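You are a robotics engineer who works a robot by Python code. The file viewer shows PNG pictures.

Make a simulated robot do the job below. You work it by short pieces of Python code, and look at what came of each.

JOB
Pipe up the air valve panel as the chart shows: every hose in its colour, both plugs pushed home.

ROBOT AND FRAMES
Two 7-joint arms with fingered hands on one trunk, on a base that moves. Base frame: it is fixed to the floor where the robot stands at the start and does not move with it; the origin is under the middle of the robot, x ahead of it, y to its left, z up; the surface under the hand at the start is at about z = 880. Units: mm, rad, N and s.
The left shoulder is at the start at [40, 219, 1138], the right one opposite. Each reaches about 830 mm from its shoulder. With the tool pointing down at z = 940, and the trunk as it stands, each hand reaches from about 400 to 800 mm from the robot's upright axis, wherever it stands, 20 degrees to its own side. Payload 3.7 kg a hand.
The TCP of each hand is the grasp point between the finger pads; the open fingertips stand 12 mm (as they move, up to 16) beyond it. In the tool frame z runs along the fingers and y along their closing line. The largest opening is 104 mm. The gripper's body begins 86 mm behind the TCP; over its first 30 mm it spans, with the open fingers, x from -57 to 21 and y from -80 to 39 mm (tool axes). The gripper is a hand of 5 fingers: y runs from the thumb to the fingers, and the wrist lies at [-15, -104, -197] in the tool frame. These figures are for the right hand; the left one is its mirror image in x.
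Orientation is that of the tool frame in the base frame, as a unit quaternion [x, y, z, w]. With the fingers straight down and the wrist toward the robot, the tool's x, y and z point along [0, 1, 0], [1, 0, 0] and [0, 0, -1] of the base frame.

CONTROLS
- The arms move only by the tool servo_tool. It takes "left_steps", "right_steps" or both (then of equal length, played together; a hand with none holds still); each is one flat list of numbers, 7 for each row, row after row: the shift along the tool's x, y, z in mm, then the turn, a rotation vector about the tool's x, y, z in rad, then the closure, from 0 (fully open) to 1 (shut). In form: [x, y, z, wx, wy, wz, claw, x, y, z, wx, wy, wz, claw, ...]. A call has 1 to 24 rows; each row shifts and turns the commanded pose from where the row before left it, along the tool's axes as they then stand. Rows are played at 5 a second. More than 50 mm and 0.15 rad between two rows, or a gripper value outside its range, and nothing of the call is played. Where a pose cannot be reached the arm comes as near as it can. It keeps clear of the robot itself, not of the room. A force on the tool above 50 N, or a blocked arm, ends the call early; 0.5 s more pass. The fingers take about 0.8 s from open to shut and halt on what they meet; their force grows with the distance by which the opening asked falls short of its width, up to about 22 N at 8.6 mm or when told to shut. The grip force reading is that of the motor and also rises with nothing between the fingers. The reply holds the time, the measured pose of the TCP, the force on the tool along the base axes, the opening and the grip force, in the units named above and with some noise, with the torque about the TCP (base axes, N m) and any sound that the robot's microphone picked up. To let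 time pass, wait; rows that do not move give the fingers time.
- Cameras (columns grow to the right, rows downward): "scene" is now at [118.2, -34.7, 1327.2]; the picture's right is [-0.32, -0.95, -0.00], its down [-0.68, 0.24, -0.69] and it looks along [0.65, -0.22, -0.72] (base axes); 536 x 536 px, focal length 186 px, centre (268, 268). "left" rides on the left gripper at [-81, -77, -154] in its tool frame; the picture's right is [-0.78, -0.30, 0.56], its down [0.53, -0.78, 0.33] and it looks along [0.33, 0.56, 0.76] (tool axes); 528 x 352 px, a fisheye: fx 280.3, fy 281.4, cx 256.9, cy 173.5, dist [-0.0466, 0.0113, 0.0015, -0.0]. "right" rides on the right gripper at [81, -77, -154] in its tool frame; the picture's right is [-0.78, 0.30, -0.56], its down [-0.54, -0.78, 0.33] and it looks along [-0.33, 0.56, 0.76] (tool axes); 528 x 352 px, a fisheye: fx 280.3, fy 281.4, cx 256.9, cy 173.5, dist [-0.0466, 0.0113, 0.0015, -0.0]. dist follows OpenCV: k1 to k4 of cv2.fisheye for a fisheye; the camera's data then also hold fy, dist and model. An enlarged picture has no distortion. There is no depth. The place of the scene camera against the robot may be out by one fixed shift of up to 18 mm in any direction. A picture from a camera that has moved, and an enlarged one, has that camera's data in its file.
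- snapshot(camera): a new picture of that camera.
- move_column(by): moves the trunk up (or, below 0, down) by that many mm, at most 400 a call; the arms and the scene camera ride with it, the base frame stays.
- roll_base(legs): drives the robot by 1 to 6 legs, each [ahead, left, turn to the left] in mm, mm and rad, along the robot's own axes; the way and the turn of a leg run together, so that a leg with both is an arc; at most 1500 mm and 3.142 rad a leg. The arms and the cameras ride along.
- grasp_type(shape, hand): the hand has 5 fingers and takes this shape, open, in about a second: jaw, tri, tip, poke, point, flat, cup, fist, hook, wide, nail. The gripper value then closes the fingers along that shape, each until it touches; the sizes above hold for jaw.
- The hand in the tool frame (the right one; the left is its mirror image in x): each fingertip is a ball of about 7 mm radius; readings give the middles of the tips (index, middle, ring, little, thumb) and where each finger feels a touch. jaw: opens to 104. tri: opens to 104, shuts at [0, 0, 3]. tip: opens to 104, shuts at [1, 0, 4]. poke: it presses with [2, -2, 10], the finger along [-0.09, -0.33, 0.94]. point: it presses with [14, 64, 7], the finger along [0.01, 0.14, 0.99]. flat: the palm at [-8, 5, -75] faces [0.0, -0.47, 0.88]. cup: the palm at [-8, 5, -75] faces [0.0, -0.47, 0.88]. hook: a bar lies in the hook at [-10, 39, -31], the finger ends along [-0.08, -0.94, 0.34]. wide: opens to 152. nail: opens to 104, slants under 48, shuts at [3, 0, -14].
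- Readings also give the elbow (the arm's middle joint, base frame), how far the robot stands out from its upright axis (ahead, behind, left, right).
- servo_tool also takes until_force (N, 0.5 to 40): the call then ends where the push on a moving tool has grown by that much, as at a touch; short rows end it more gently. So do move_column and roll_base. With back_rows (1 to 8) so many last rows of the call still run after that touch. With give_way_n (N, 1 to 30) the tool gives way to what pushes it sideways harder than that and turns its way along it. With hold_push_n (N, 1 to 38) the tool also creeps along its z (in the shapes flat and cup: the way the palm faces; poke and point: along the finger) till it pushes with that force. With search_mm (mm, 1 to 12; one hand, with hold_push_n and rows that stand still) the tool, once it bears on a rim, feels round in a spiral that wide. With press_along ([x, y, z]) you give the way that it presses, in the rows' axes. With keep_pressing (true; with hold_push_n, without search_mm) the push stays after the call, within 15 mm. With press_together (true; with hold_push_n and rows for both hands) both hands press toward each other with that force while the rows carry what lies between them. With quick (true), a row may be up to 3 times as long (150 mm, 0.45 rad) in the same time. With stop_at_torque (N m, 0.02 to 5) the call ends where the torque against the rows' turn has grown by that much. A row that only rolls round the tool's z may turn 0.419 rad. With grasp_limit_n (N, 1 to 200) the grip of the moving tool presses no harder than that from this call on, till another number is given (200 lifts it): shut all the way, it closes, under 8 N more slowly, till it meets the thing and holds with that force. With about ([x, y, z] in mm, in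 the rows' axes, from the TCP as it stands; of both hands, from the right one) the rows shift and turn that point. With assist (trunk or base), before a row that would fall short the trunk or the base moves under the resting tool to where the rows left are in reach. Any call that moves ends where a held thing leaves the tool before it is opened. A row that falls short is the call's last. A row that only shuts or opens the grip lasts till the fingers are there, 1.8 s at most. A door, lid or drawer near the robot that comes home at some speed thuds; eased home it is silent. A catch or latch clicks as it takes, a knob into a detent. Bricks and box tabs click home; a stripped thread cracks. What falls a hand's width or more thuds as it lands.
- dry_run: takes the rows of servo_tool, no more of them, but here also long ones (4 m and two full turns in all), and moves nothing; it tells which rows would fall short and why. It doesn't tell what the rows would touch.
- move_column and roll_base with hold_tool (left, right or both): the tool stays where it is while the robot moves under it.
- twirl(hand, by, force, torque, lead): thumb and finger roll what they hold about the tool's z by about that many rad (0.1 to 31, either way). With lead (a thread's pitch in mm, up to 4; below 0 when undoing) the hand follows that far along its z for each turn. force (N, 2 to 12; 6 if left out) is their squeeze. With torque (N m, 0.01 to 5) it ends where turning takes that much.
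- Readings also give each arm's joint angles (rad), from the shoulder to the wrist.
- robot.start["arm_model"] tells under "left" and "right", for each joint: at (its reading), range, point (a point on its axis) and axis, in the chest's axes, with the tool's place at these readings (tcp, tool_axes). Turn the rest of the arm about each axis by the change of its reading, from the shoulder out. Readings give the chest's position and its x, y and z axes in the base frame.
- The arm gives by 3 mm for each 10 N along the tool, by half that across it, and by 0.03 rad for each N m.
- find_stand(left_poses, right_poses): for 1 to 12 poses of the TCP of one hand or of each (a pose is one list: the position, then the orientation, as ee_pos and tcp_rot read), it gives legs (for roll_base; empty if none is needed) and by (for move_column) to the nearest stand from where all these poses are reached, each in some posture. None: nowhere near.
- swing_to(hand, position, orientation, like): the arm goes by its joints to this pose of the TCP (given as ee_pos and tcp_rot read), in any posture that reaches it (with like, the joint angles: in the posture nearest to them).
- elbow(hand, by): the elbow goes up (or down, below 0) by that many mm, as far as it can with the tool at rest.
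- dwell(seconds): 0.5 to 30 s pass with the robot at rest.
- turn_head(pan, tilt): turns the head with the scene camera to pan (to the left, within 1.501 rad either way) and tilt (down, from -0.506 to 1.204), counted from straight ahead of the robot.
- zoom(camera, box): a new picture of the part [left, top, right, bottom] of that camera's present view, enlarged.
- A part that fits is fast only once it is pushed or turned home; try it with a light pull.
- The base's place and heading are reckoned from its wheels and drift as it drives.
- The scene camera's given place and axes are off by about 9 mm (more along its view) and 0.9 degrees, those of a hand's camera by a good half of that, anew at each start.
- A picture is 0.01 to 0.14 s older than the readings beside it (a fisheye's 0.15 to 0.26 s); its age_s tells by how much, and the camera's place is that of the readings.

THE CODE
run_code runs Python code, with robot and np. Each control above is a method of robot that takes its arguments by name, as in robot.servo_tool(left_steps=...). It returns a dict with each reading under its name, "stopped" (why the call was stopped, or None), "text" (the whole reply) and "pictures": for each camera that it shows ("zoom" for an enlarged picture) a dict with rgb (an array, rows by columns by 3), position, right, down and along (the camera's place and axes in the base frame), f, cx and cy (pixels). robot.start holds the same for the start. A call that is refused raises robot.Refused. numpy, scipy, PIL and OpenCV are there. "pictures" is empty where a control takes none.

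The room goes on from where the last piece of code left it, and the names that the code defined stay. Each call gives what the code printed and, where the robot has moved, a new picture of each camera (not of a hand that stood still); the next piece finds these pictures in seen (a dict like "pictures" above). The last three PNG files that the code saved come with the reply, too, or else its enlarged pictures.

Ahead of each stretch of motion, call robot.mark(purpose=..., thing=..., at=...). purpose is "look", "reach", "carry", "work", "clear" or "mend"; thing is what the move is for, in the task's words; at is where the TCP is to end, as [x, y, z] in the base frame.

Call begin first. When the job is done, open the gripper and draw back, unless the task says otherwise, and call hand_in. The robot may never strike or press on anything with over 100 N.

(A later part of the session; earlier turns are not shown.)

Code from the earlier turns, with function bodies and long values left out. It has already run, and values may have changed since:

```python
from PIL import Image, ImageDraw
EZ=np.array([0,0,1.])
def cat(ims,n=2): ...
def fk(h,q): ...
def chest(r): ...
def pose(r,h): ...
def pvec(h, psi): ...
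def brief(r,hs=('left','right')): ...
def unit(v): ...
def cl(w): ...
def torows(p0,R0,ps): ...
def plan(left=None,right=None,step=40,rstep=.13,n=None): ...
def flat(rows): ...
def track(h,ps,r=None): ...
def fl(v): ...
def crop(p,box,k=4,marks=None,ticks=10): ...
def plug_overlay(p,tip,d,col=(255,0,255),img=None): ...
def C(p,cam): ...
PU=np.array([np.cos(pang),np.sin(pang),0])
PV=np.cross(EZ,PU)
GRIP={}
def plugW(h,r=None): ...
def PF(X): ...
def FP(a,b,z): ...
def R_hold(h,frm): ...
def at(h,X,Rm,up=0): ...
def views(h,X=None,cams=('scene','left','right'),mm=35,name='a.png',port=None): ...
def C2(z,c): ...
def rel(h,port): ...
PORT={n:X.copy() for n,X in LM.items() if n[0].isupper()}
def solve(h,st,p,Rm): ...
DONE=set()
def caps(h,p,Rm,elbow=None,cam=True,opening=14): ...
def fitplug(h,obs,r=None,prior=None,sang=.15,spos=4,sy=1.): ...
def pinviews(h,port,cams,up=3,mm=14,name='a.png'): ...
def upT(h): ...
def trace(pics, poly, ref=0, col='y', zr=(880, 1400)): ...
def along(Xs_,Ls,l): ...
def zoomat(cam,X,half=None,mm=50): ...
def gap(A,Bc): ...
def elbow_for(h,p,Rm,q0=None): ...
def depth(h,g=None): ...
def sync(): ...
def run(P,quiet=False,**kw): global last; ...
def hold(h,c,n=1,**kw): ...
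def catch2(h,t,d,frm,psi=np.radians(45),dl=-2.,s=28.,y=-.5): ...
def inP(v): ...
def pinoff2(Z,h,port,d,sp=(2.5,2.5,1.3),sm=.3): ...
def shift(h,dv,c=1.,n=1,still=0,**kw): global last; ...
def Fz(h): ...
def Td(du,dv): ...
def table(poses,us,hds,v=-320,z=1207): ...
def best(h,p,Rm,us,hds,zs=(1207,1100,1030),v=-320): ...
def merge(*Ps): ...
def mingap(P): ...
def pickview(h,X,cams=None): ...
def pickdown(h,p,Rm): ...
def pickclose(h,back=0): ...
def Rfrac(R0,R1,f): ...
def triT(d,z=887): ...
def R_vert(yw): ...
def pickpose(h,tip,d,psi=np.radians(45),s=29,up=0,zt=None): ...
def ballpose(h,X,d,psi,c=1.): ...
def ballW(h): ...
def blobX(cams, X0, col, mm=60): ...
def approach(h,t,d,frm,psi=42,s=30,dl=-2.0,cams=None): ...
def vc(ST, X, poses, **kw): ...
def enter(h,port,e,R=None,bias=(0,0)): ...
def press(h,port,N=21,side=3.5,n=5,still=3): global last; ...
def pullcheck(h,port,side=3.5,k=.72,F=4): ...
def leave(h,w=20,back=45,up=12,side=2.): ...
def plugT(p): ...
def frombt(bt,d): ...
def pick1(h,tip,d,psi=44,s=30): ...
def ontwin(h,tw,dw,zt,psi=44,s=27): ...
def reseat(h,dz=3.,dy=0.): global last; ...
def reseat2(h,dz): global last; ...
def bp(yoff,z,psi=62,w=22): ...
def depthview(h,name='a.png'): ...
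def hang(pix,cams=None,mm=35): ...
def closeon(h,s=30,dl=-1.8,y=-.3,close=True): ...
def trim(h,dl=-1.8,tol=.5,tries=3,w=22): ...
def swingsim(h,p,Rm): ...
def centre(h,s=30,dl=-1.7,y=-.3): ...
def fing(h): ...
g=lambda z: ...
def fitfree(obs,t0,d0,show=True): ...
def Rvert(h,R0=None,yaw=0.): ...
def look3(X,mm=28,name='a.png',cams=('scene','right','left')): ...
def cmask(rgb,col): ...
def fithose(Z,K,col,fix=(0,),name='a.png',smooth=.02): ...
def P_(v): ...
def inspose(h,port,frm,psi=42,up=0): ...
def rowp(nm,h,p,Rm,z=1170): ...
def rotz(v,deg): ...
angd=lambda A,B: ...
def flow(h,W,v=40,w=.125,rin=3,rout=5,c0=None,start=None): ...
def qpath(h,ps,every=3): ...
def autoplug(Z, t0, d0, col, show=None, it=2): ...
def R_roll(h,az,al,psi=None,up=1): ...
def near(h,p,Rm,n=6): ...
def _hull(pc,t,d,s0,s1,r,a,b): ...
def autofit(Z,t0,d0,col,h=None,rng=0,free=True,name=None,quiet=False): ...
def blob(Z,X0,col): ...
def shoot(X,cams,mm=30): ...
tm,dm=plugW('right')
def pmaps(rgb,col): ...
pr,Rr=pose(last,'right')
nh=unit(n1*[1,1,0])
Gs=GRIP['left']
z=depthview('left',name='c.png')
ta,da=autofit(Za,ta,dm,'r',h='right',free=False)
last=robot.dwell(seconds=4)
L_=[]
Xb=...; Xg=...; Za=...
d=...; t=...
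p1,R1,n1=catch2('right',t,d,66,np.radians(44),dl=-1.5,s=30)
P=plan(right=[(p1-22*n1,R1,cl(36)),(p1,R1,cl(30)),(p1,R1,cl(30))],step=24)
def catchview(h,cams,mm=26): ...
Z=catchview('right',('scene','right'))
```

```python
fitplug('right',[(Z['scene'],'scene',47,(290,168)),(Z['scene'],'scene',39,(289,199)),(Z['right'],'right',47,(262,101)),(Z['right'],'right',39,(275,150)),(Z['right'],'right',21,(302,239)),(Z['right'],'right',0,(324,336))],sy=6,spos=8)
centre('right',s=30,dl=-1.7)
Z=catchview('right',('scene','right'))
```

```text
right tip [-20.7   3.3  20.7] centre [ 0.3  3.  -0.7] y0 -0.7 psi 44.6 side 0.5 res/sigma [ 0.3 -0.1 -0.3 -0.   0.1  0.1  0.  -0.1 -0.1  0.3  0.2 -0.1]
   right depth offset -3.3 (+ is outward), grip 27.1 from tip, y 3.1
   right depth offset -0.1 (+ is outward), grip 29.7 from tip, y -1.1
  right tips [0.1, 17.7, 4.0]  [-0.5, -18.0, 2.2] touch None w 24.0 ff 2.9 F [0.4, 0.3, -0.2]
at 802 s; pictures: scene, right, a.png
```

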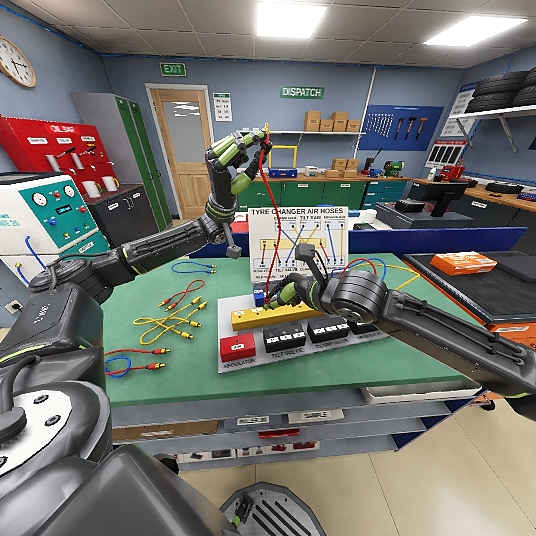

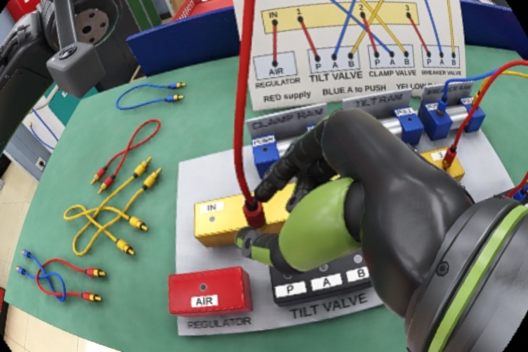

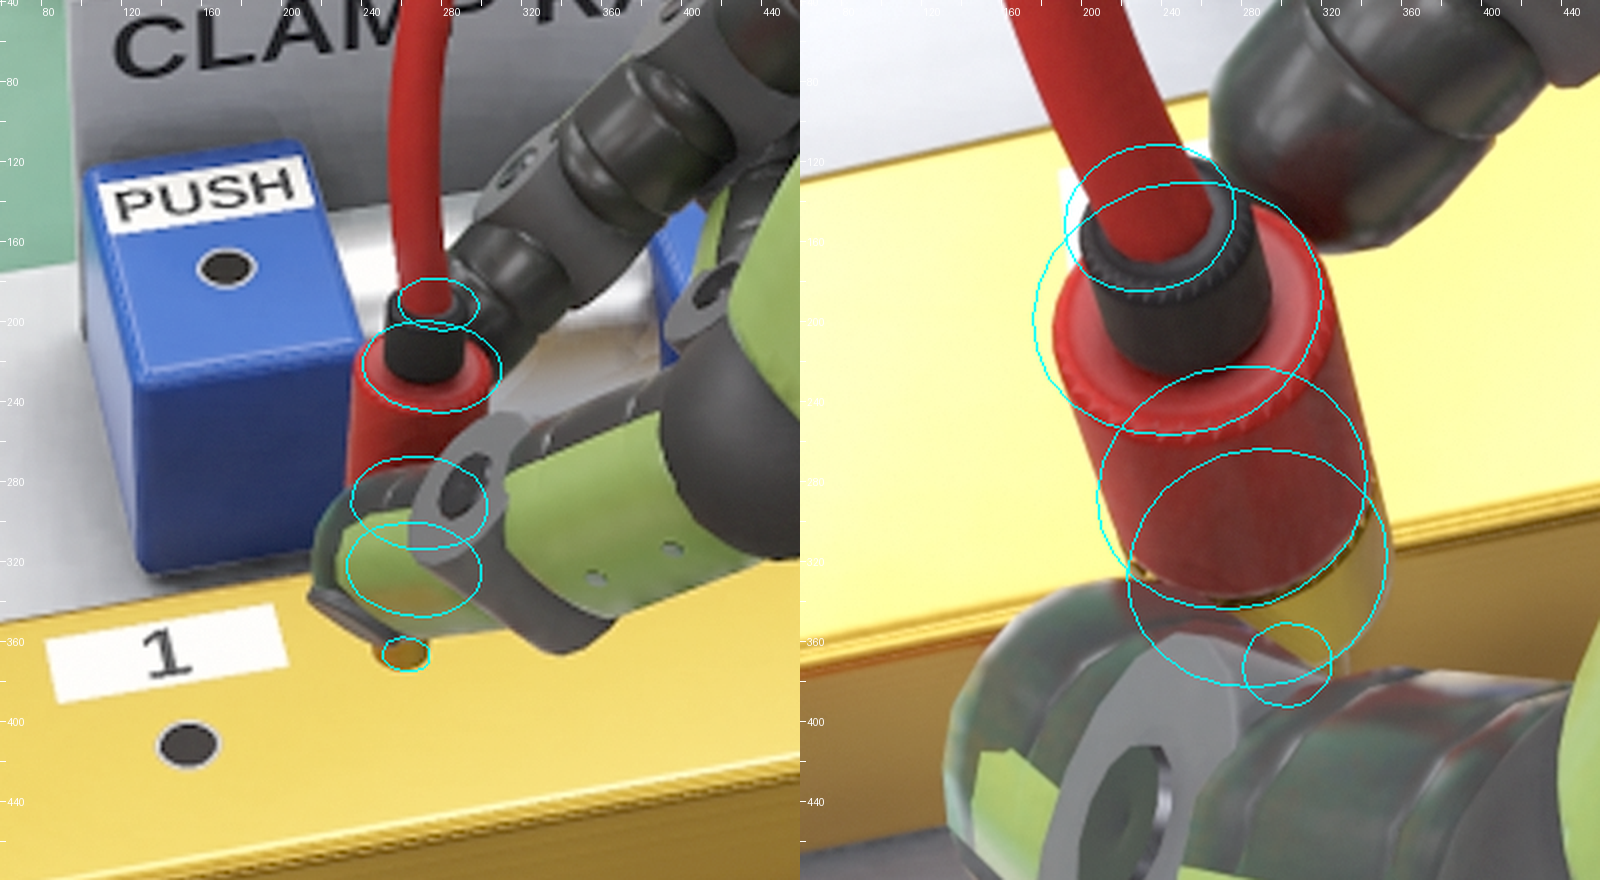

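```python
fitplug('right',[(Z['scene'],'scene',47,(272,195)),(Z['scene'],'scene',39,(271,225)),(Z['scene'],'scene',0,(260,365)),(Z['right'],'right',47,(242,152)),(Z['right'],'right',39,(255,200)),(Z['right'],'right',21,(283,283))],sy=4,spos=8)
ok=trim('right',dl=-1.7,tol=.6,tries=2,w=20)
if ok: hold('right',1.,n=2,grasp_limit_n=200)
Z=catchview('right',('scene','right'))
```

```text
right tip [-20.8   1.5  26.9] centre [0.2 0.3 5.5] y0 -0.2 psi 44.5 side 2.3 res/sigma [ 0.7  0.3  0.2  0.3  0.1  0.1 -0.9 -0.2 -0.8 -0.7 -0.7 -0.7]
   right depth offset 0.9 (+ is outward), grip 31.5 from tip, y 0.2
   right depth offset -1.7 (+ is outward), grip 32.3 from tip, y -0.4
  right tips [1.3, 9.9, 4.3]  [1.3, -11.8, 2.6] touch [[0.1, 6.2, 4.1], None, None, None, [0.2, -7.8, 2.3]] w 8.3 ff 22.2 F [-0.3, -0.4, 0.3]
at 806 s; pictures: scene, right, a.png
```

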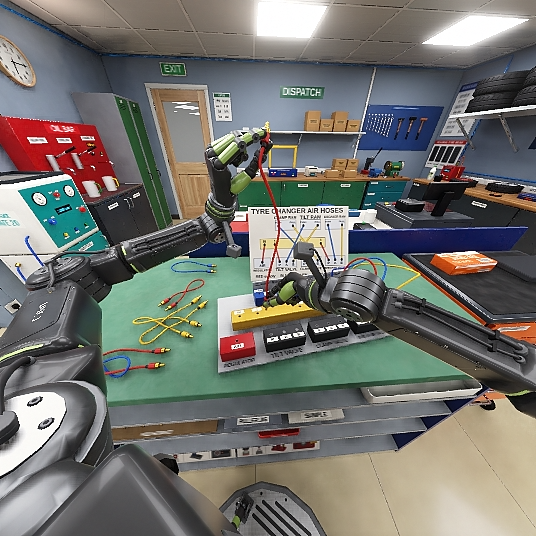

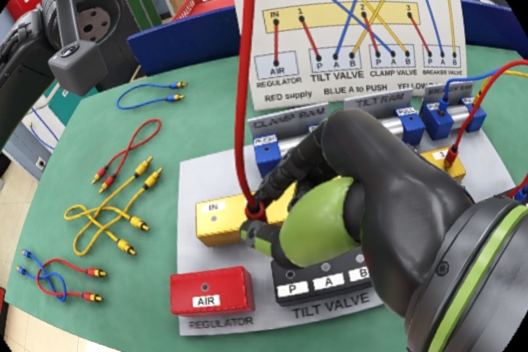

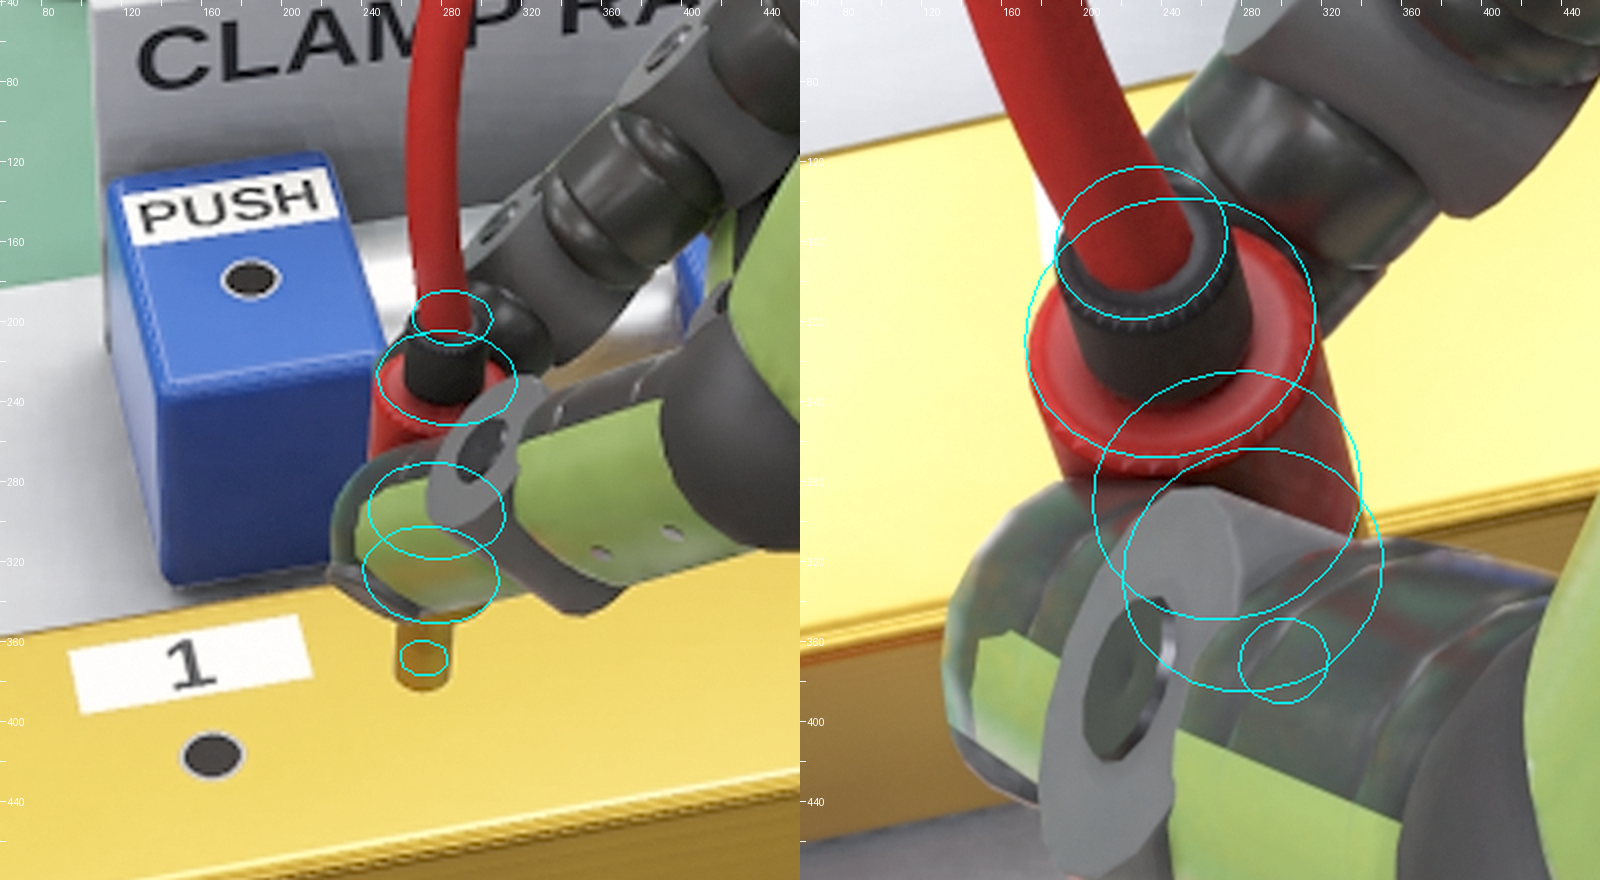

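```python
fitplug('right',[(Z['scene'],'scene',47,(283,205)),(Z['scene'],'scene',39,(280,234)),(Z['scene'],'scene',0,(271,375)),(Z['right'],'right',47,(232,169)),(Z['right'],'right',39,(246,214))],sy=1.);depth('right')
Gs=GRIP['left'];z=depthview('left',name='c.png');GRIP['left']=Gs
RL=R_hold('left',-105);RR=R_hold('right',20);pr,Rr=pose(last,'right')
WL=[(FP(110,95,1290),R_roll('left',-122,-5),1.),(FP(150,112,1165),R_roll('left',-114,45),1.),(FP(188,97,1040),R_roll('left',-105,80),1.),at('left',PORT['M2'],RL,14)]
WR=[(FP(135,0,1035),Rfrac(Rr,RR,.35),1.),(FP(195,-8,1012),Rfrac(Rr,RR,.8),1.),(FP(224,-3,985),RR,1.),at('right',PORT['P2'],RR,4)]
FL=flow('left',WL,v=40,rin=3,rout=4);FR=flow('right',WR,v=16,rin=3,rout=4);P=merge({'left':FL},{'right':FR});print(len(FL),len(FR));mingap(P);qpath('left',P['left'],4);track('right',P['right'])
bt=lambda h,x:x[0]+x[1]@(GRIP[h][0]-47*GRIP[h][1])
print([int(np.linalg.norm(bt('left',a_)-bt('right',b_))) for a_,b_ in zip(P['left'],P['right'])])
```

```text
right tip [-24.1   0.4  26.4] centre [-2.9 -0.8  5.3] y0 -0.9 psi 45.1 side 2.3 res/sigma [ 0.1 -0.2  0.3  0.3 -0.   0.  -0.4  0.1 -0.3 -0.2]
   right depth offset -1.4 (+ is outward), grip 33.5 from tip, y -0.9
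24 15
  min hand gap 57 at row 23
    0 [ 574  182 1365] [ 1.24  1.24 -1.1   1.78  0.98  1.23  0.12] m 0.74 e 0
    4 [ 582  203 1330] [ 1.2   1.39 -1.11  1.88  1.05  0.98  0.36] m 0.63 e 0
    8 [ 598  222 1276] [ 1.18  1.5  -1.13  1.99  1.09  0.63  0.63] m 0.53 e 0
    12 [ 618  236 1207] [ 1.14  1.53 -1.1   2.11  1.64  0.22  0.36] m 0.40 e 0
    16 [ 644  240 1124] [ 2.62  1.35 -2.54  2.18  2.83  0.26 -0.56] m 0.03 e 92
    20 [ 677  228 1016] [ 2.4   1.02 -2.54  2.21  2.83  0.51 -0.12] m 0.03 e 136
    23 [689 221 973] [ 2.24  0.9  -2.54  2.18  2.83  0.63  0.05] m 0.03 e 122
  track right end [ 0.94  0.15 -1.18  1.94  0.17 -1.57  2.09] min margin 0.42 maxerr 0.0
[296, 293, 287, 281, 275, 269, 262, 256, 249, 241, 233, 225, 215, 206, 195, 184, 172, 157, 141, 122, 105, 92, 86, 84]
at 806 s; pictures: c.png
```

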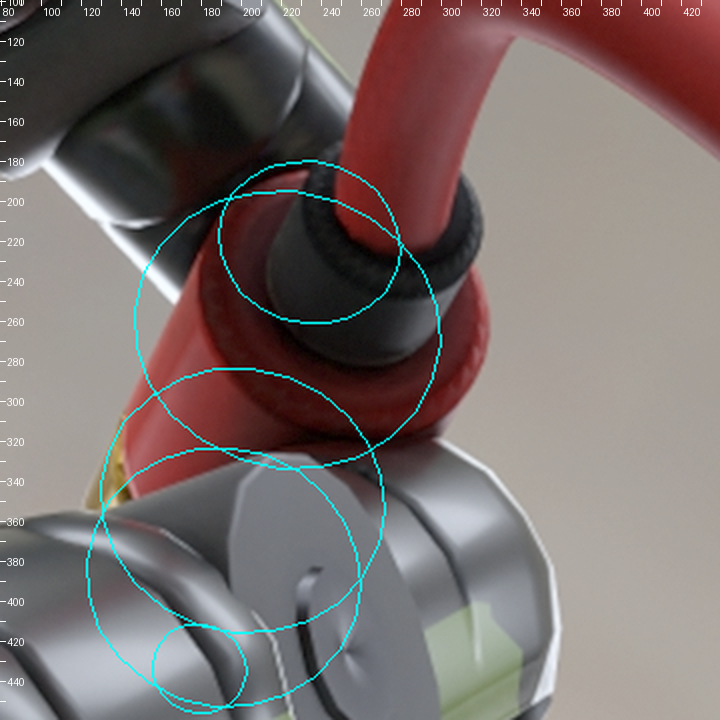

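```python
fitplug('left',[(z,'left',47,(271,206)),(z,'left',39,(246,253)),(z,'left',21,(201,322))],sy=.7,sang=.5);depth('left')
RL=R_hold('left',-105);ST=chest(last);c,Cm=ST
def jpath(h,q1,n,q0=None):
    q0=np.array(last[h+'_joint angles']) if q0 is None else q0;out=[]
    p0,R0=pose(last,h);o=fk(h,np.array(last[h+'_joint angles']));dp=p0-(c+Cm@o[0])
    for f in np.arange(1,n+1)/n:
        o=fk(h,q0+(q1-q0)*f);out.append((c+Cm@o[0]+dp*(1-f),Cm@o[1],1.))
    return out
pg=at('left',PORT['M2'],RL,45)[0];m,qg=solve('left',ST,pg,RL);print(m,np.round(qg,2))
for p_,R_,_ in jpath('left',qg,8):
    b=-R_@GRIP['left'][1];print(np.round(PF(p_)),'boot',np.round([b@PU,b@PV,b[2]],2),'dist',int(np.linalg.norm(bt('left',(p_,R_))-bt('right',(pr,Rr)))),'gap %.0f'%gap(caps('left',p_,R_),caps('right',pr,Rr))[0])
print(robot.dry_run(left_steps=flat(torows(*pose(last,'left'),FL)))['text'][:500])
```

```text
left tip [21.   2.2 20.3] centre [-1.8 -0.6  1. ] y0 -0.6 psi 49.7 side 5.3 res/sigma [-0.1  0.3  0.1 -0.4 -0.   0.1]
   left depth offset -1.4 (+ is outward), grip 27.2 from tip, y -0.3
0.405888896737562 [ 0.6  0.9 -0.5  2.1  0.8 -1.1  1.6]
[ 142.   65. 1336.] boot [-0.5 -0.6 -0.6] dist 274 gap 90
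[ 189.   68. 1296.] boot [-0.7 -0.7 -0.3] dist 253 gap 83
[ 223.   71. 1250.] boot [-0.7 -0.7  0. ] dist 234 gap 64
[ 244.   74. 1200.] boot [-0.7 -0.6  0.4] dist 215 gap 46
[ 253.   76. 1150.] boot [-0.6 -0.5  0.6] dist 196 gap 34
[ 249.   79. 1099.] boot [-0.4 -0.4  0.8] dist 177 gap 22
[ 233.   82. 1050.] boot [-0.2 -0.2  1. ] dist 158 gap 13
[ 205.   83. 1005.] boot [ 0. -0.  1.] dist 142 gap 6
every row is in reach
left fingertips at the last pose, as now bent (base frame): [[1061.0, -363.0, 974.0], [1005.0, -356.0, 1005.0], [988.0, -353.0, 996.0], [977.0, -351.0, 990.0], [1052.0, -383.0, 974.0]]
at 806 s; pictures: scene
```

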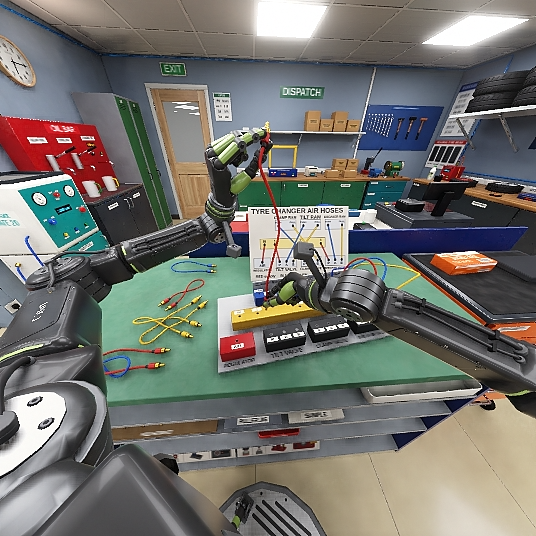

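```python
WL=jpath('left',qg,6)[:-1]+[at('left',PORT['M2'],RL,40),at('left',PORT['M2'],RL,14)]
FL=flow('left',WL,v=40,rin=3,rout=4);FR=flow('right',WR,v=14,rin=3,rout=4);P=merge({'left':FL},{'right':FR});print(len(FL),len(FR));mingap(P)
print([int(np.linalg.norm(bt('left',a_)-bt('right',b_))) for a_,b_ in zip(P['left'],P['right'])][::3])
dr=robot.dry_run(left_steps=flat(torows(*pose(last,'left'),P['left'])[:24]),right_steps=flat(torows(*pose(last,'right'),P['right'])[:24]))['text'];print(dr[:120])
if dr.startswith('every row'):
    robot.mark(purpose='carry',thing='red hose to P2 and M2',at=fl(P['right'][-1][0]))
    run(P);fing('left');fing('right');brief(last)
    last=robot.turn_head(pan=.2,tilt=.65);sync()
    Z2=views('right',mm=28,name='b.png',port='P2')
    Z=pinviews('right','P2',('scene','left'))
```

```text
28 16
  min hand gap 57 at row 27
[295, 279, 257, 231, 201, 168, 135, 108, 93, 84]
every row is in reach
left fingertips at the last pose, as now bent (base frame): [[1069.0, -364.0, 1027.0], [1014.0, -3
   left err [1.7 1.5 2.2] rot 0.007
   right err [ 0.9 -0.2  0.6] rot 0.005
  left tips [-0.8, 9.7, 4.4]  [-2.0, -12.1, 3.2] touch [[-0.8, 6.9, 3.2], None, None, None, [-1.6, -7.0, 3.0]] w 5.2 ff 21.4 F [1.1, 0.6, 0.4]
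  right tips [1.3, 9.9, 4.3]  [1.3, -11.8, 2.6] touch [[0.7, 6.3, 4.7], None, None, None, [0.6, -7.4, 2.7]] w 6.4 ff 22.1 F [-0.5, -0.7, -1.0]
t 812.8 stopped None base T [ 542.9 -320.9] hd 54.8 chest z 1170.4
  left T [690.9 222.4 976. ] F [1.1, 0.6, 0.4] w 5.2 ff 21.4 q [ 0.49  0.87 -0.44  2.09  0.71 -1.08  1.6 ]
  right T [725.4 140.6 970.8] F [-0.5, -0.7, -1.0] w 6.4 ff 22.1 q [ 1.24  0.22 -1.48  1.94  0.35 -1.48  2.42]
views ['scene', 'left', 'right']
at 814 s; pictures: scene, right, left, b.png, a.png
```

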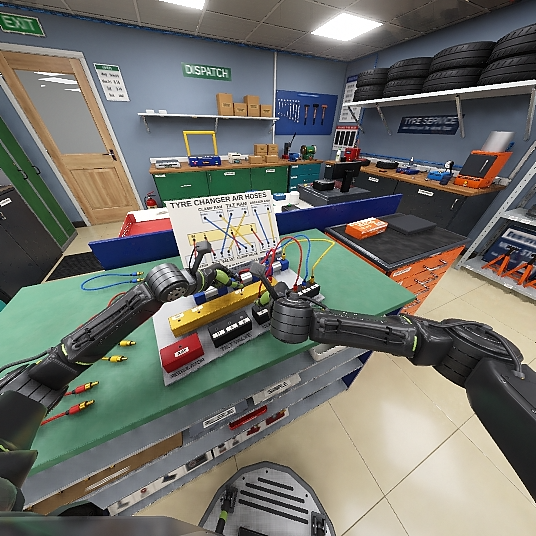

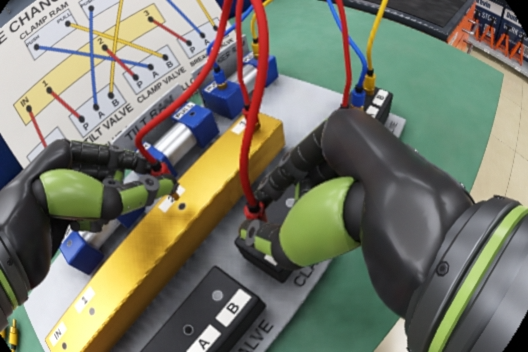

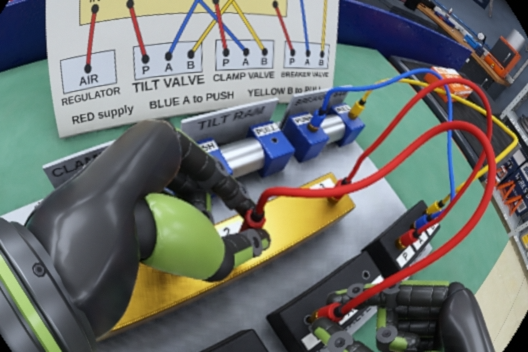

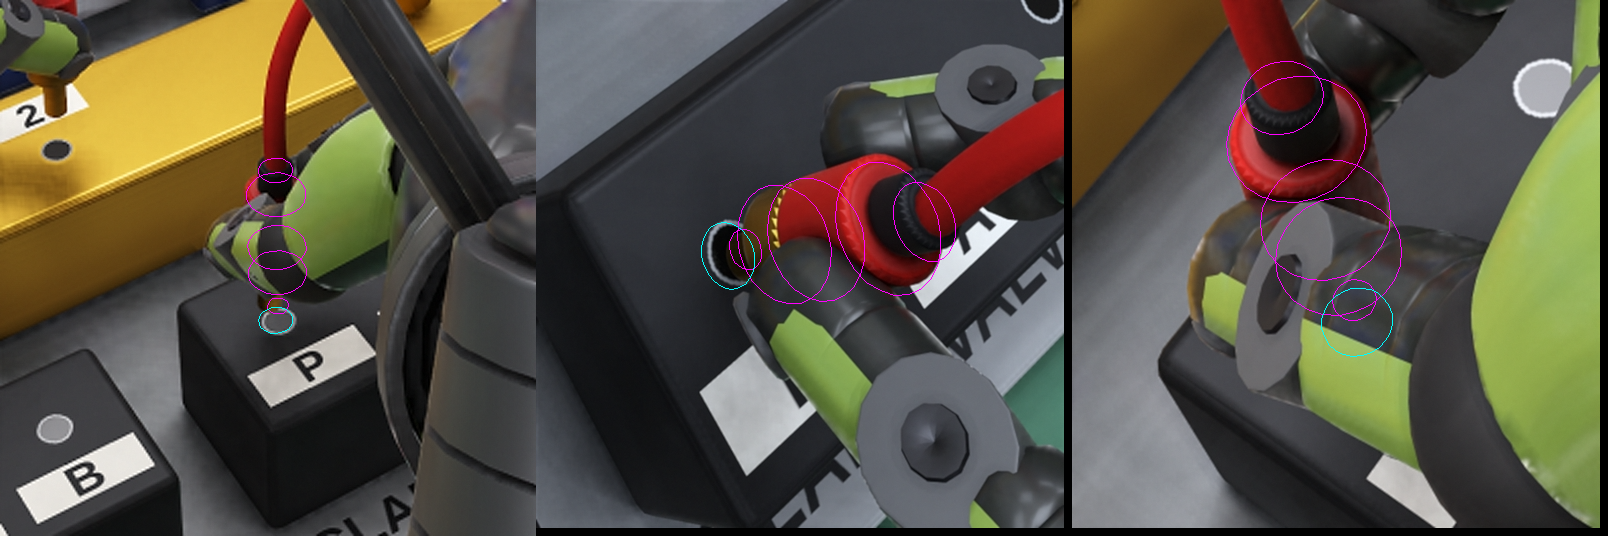

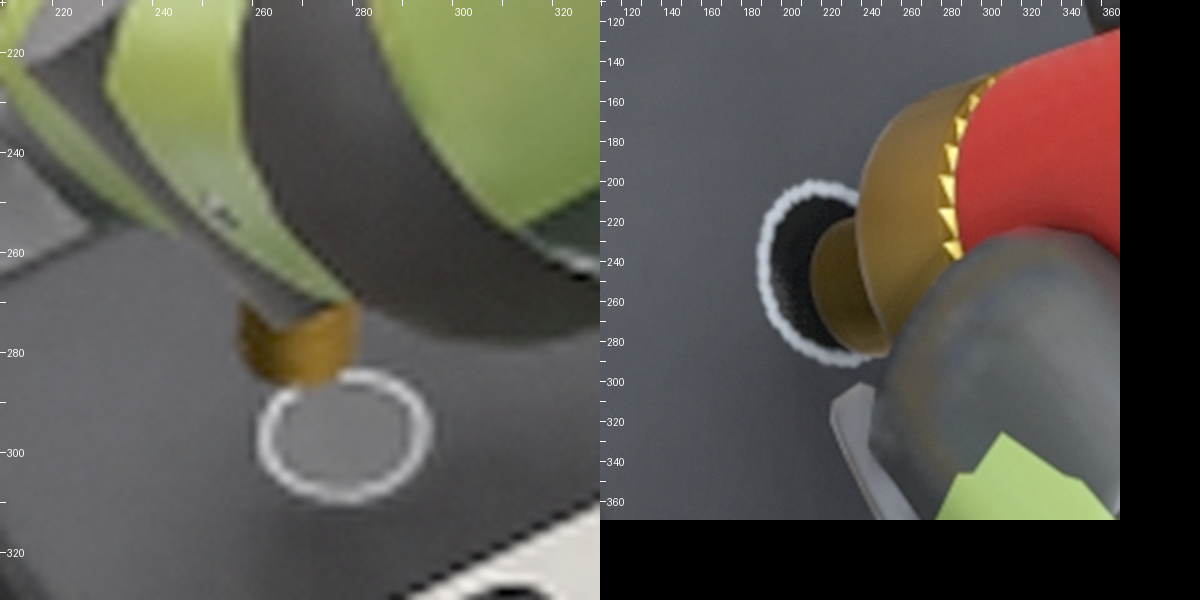

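```python
fitplug('right',[(Z2['scene'],'scene',47,(276,167)),(Z2['left'],'left',47,(390,212)),(Z2['left'],'left',39,(352,218)),(Z2['right'],'right',47,(218,95)),(Z2['right'],'right',39,(225,138)),(Z['scene'],'scene',0,(269.5,279)),(Z['left'],'left',0,(241,254))]);rel('right','P2')
e=pinoff2(Z,'right','P2',{'scene':((269.5,279),(278.5,296.5)),'left':((241,254),(224,246))})
enter('right','P2',e,R=R_hold('right',20))
Z2=views('right',mm=28,name='b.png',port='P2')
```

```text
right tip [-22.5  -1.5  25.7] centre [-1.3 -1.3  4.5] y0 -0.9 psi 45.0 side -0.3 res/sigma [-0.5 -1.4  0.8  0.4  0.8  1.  -1.3 -0.8 -0.8 -0.8  1.2  0.8 -1.4 -0.4]
   right P2 pin [-1.2  0.   6.5] tilt -2.6 -0.5 F [-0.6 -0.2  0.5]
pin offset [-2.3  0.   7.1] model [-1.2  0.   6.5] res/sig [-0.5  0.   0.5  0.2  0.  -0.2 -0. ] sd [0.3 0.3 0.5]
   right P2 pin [-1.8 -0.1  1.6] tilt 0.1 0.1 F [-0.1  0.5 -0.2]
  >> ["stopped in row 4 (right hand): the force on the tool changed by as much as was asked; the commanded pose now lies on the row's line, as far along as the tool got"]
   right P2 pin [ 1.  -0.1 -6.2] tilt 0.1 -0.1 F [-1.3 -0.9  0.2]
  right tips [1.3, 9.9, 4.3]  [1.4, -11.7, 2.9] touch [[0.9, 5.8, 3.9], None, None, None, [1.0, -6.7, 2.9]] w 6.3 ff 21.8 F [-1.4, -0.8, 0.2]
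views ['scene', 'left', 'right']
at 816 s; pictures: scene, right, b.png
```

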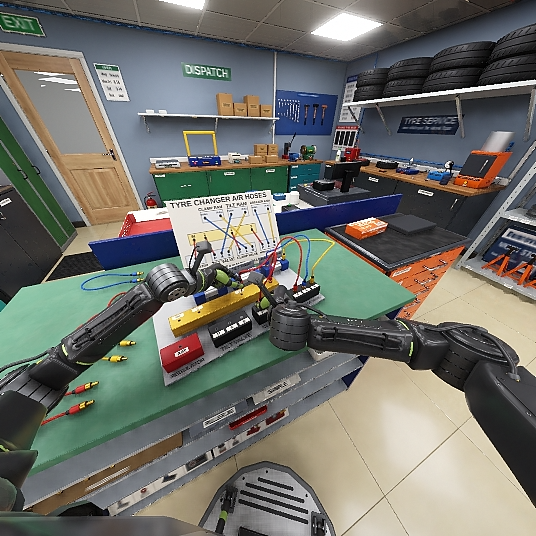

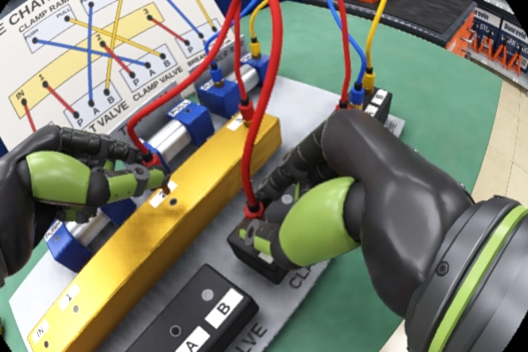

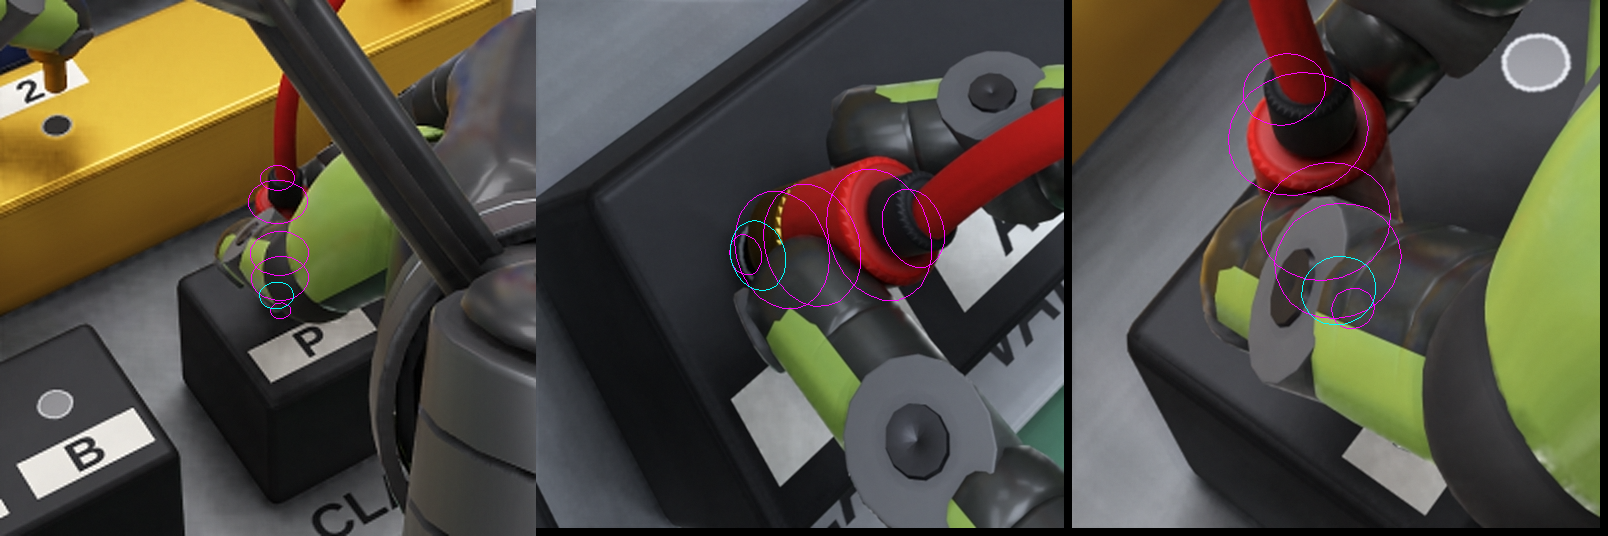

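```python
robot.mark(purpose='work',thing='red plug home in P2',at=fl(pose(last,'right')[0]-8*EZ))
shift('right',-.8*PU-1.*PV,n=1,still=0)
ok=press('right','P2',side=2.5);print(ok)
if ok: pullcheck('right','P2',k=.8,side=2.5)
Z2=views('left',mm=28,name='b.png',port='M2')
```

```text
>> ['heard: snap']
   right P2 pin [ -0.4  -0.1 -16.7] tilt 0.3 1.4 F [ 1.7  1.1 20.8]
  right tips [1.3, 9.9, 4.3]  [2.3, -12.2, 2.8] touch [[2.1, 6.7, 4.2], None, None, None, [2.4, -7.1, 3.2]] w 6.6 ff 22.0 F [1.8, 1.0, 20.8]
True
  pull F -0.3 rise 3.1
  pull F -3.4 rise 7.0
   right P2 pin [-0.1  1.1 -9.7] tilt 0.2 -0.0 F [-1.1 -0.1 -2.9]
  right tips [1.3, 9.9, 4.3]  [0.3, -11.7, 2.8] touch [[1.4, 6.2, 3.6], None, None, None, [-0.2, -6.0, 3.4]] w 5.5 ff 22.0 F [-1.1, 0.0, -2.9]
views ['scene', 'left', 'right']
at 822 s; pictures: scene, right, b.png
```

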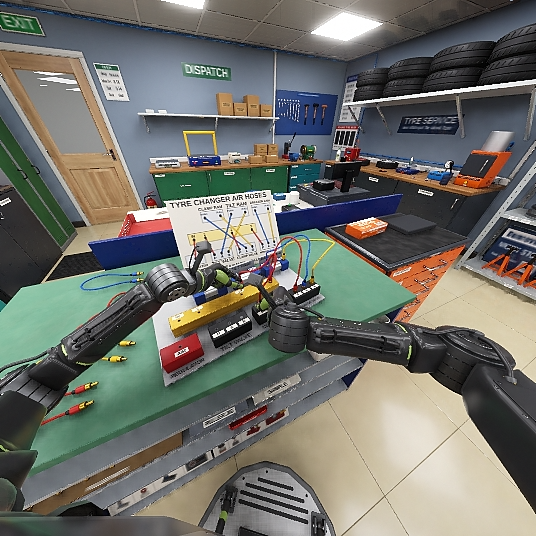

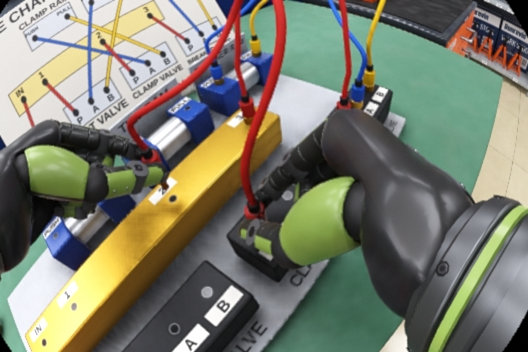

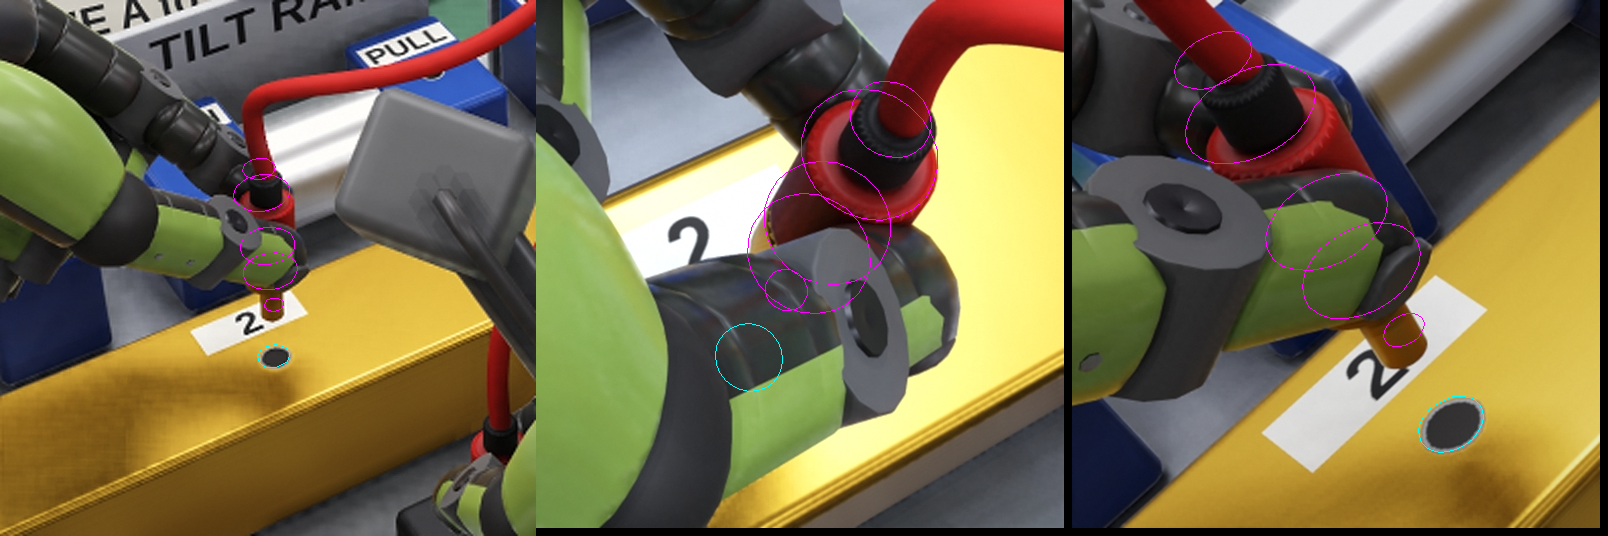

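```python
DONE.add('P2')
fitplug('left',[(Z2['scene'],'scene',0,(272,316)),(Z2['scene'],'scene',47,(264,180)),(Z2['scene'],'scene',39,(267,205)),(Z2['right'],'right',0,(330,351)),(Z2['right'],'right',47,(171,80)),(Z2['right'],'right',39,(204,143)),(Z2['left'],'left',47,(360,124)),(Z2['left'],'left',39,(338,160))]);rel('left','M2');depth('left')
RL=R_hold('left',-105)
W=leave('right',w=20,back=40,up=8,side=0.);W[0]=(W[0][0]-1.5*EZ,*W[0][1:])
PR=plan(right=W,step=25);PL=plan(left=[at('left',PORT['M2'],RL,4)],step=4)
P=merge(PL,PR);mingap(P)
robot.mark(purpose='carry',thing='red plug to M2',at=fl(P['left'][-1][0]))
run(P);rel('left','M2')
Z=pinviews('left','M2',('scene','right'))
z=zoomat('left',PORT['P2']+15*EZ,mm=30);z2=zoomat('right',PORT['P2']+15*EZ,mm=30);cat([Image.fromarray(g(z)['rgb']),Image.fromarray(g(z2)['rgb'])],2).save('b.png')
```

```text
left tip [24.8  3.1 21.8] centre [ 1.1 -0.1  3.8] y0 0.1 psi 52.7 side 6.1 res/sigma [-1.6 -0.8  0.4  0.1 -0.4 -0.4  1.8  0.3  0.   0.3 -0.2 -1.5 -0.4  0.9
 -0.6  0.7]
   left M2 pin [ 1.3  2.7 12.2] tilt -2.2 1.6 F [-0.5 -0.1 -0.5]
   left depth offset -1.0 (+ is outward), grip 31.3 from tip, y -0.2
  min hand gap 61 at row 0
   left err [-1.9 -0.1 -0.3] rot 0.005
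   right err [-0.  -1.6  1.6] rot 0.003
   left M2 pin [-2.  -0.1  3.7] tilt -0.2 -0.0 F [-1.  -0.7  0. ]
at 824 s; pictures: scene, right, left, a.png, b.png
```

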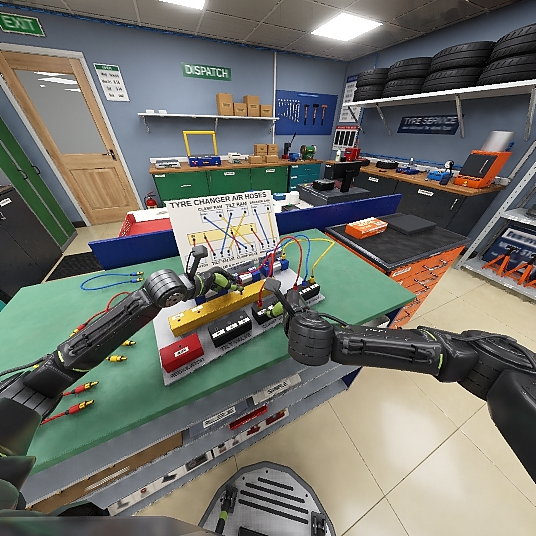

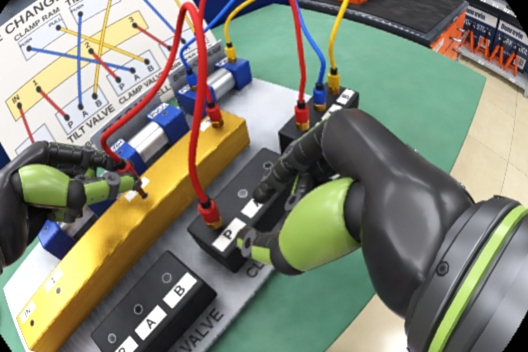

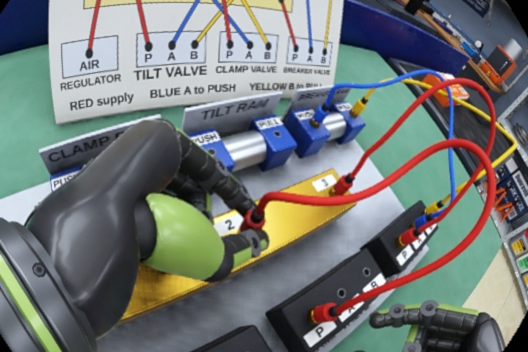

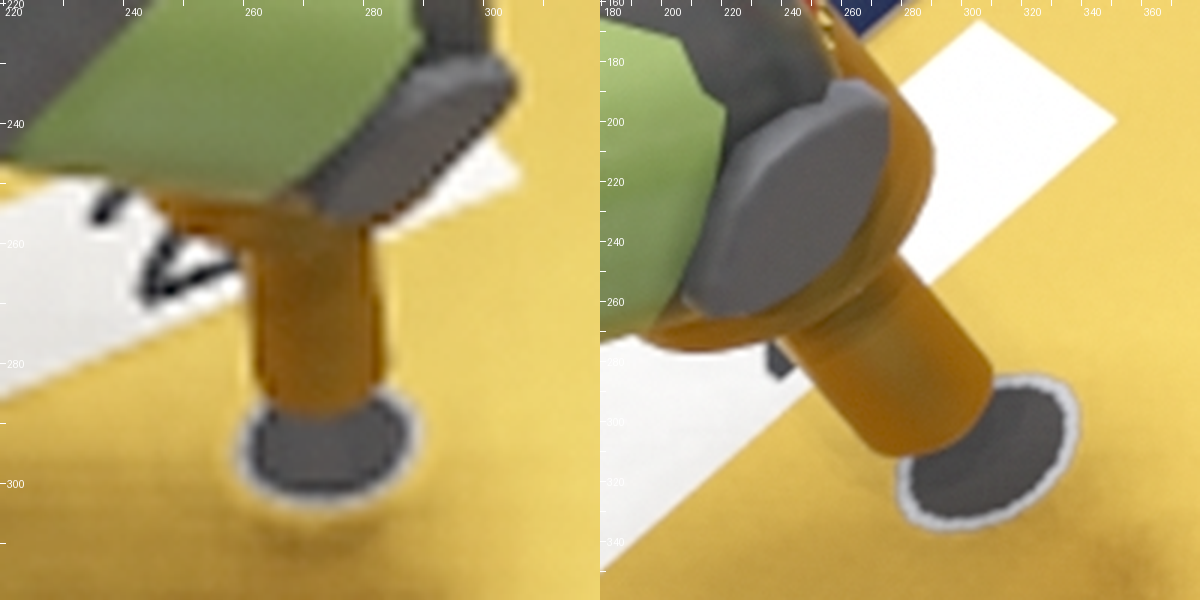

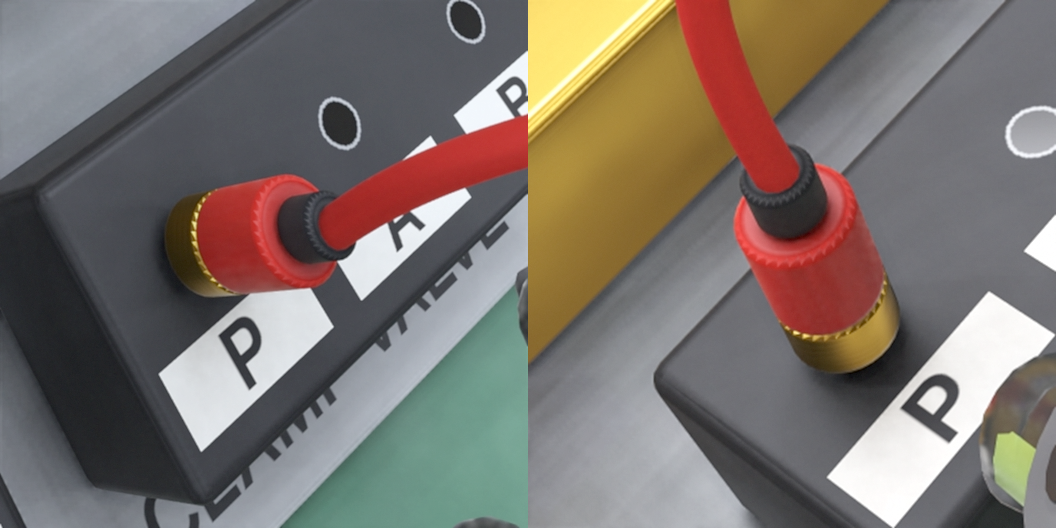

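```python
e=pinoff2(Z,'left','M2',{'scene':((271.5,282),(272.5,293.5)),'right':((286,293),(305,310.5))})
enter('left','M2',e)
e2=PF(plugW('left')[0])-PF(PORT['M2'])
if e2[2]<-2.5:
    robot.mark(purpose='work',thing='red plug home in M2',at=fl(pose(last,'left')[0]-9*EZ))
    ok=press('left','M2',side=3.);print(ok)
    if ok: pullcheck('left','M2',k=.9,side=3.)
Z2=views('left',mm=28,name='b.png',port='M2')
```

```text
pin offset [-0.4 -0.7  4.4] model [-2.  -0.1  3.7] res/sig [ 0.7 -0.2  0.5 -0.5 -0.1  0.5 -0. ] sd [0.3 1.  1. ]
   left M2 pin [-0.3 -0.4  2.9] tilt -0.2 -0.1 F [ 0.1 -0.5 -0.2]
  >> ["stopped in row 4 (left hand): the force on the tool changed by as much as was asked; the commanded pose now lies on the row's line, as far along as the tool got"]
   left M2 pin [ 1.   0.7 -4.2] tilt 0.1 -0.1 F [0.2 0.3 2.6]
  left tips [-1.2, 9.8, 3.5]  [-3.9, -11.4, 2.6] touch [[-1.3, 5.9, 4.2], None, None, None, [-2.6, -7.9, 2.9]] w 5.1 ff 21.7 F [0.2, 0.3, 2.6]
  >> []
   left M2 pin [ -0.   -1.  -18.9] tilt 0.1 0.3 F [0.9 2.2 9.6]
  left tips [-1.2, 9.8, 3.5]  [-14.0, -2.5, -0.9] touch [[-1.1, 11.0, 1.6], None, None, [48.7, 10.9, -42.8], [-9.8, -0.3, -0.4]] w 5.8 ff 21.6 F [1.0, 2.1, 9.6]
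False
views ['scene', 'left', 'right']
at 829 s; pictures: scene, left, b.png
```

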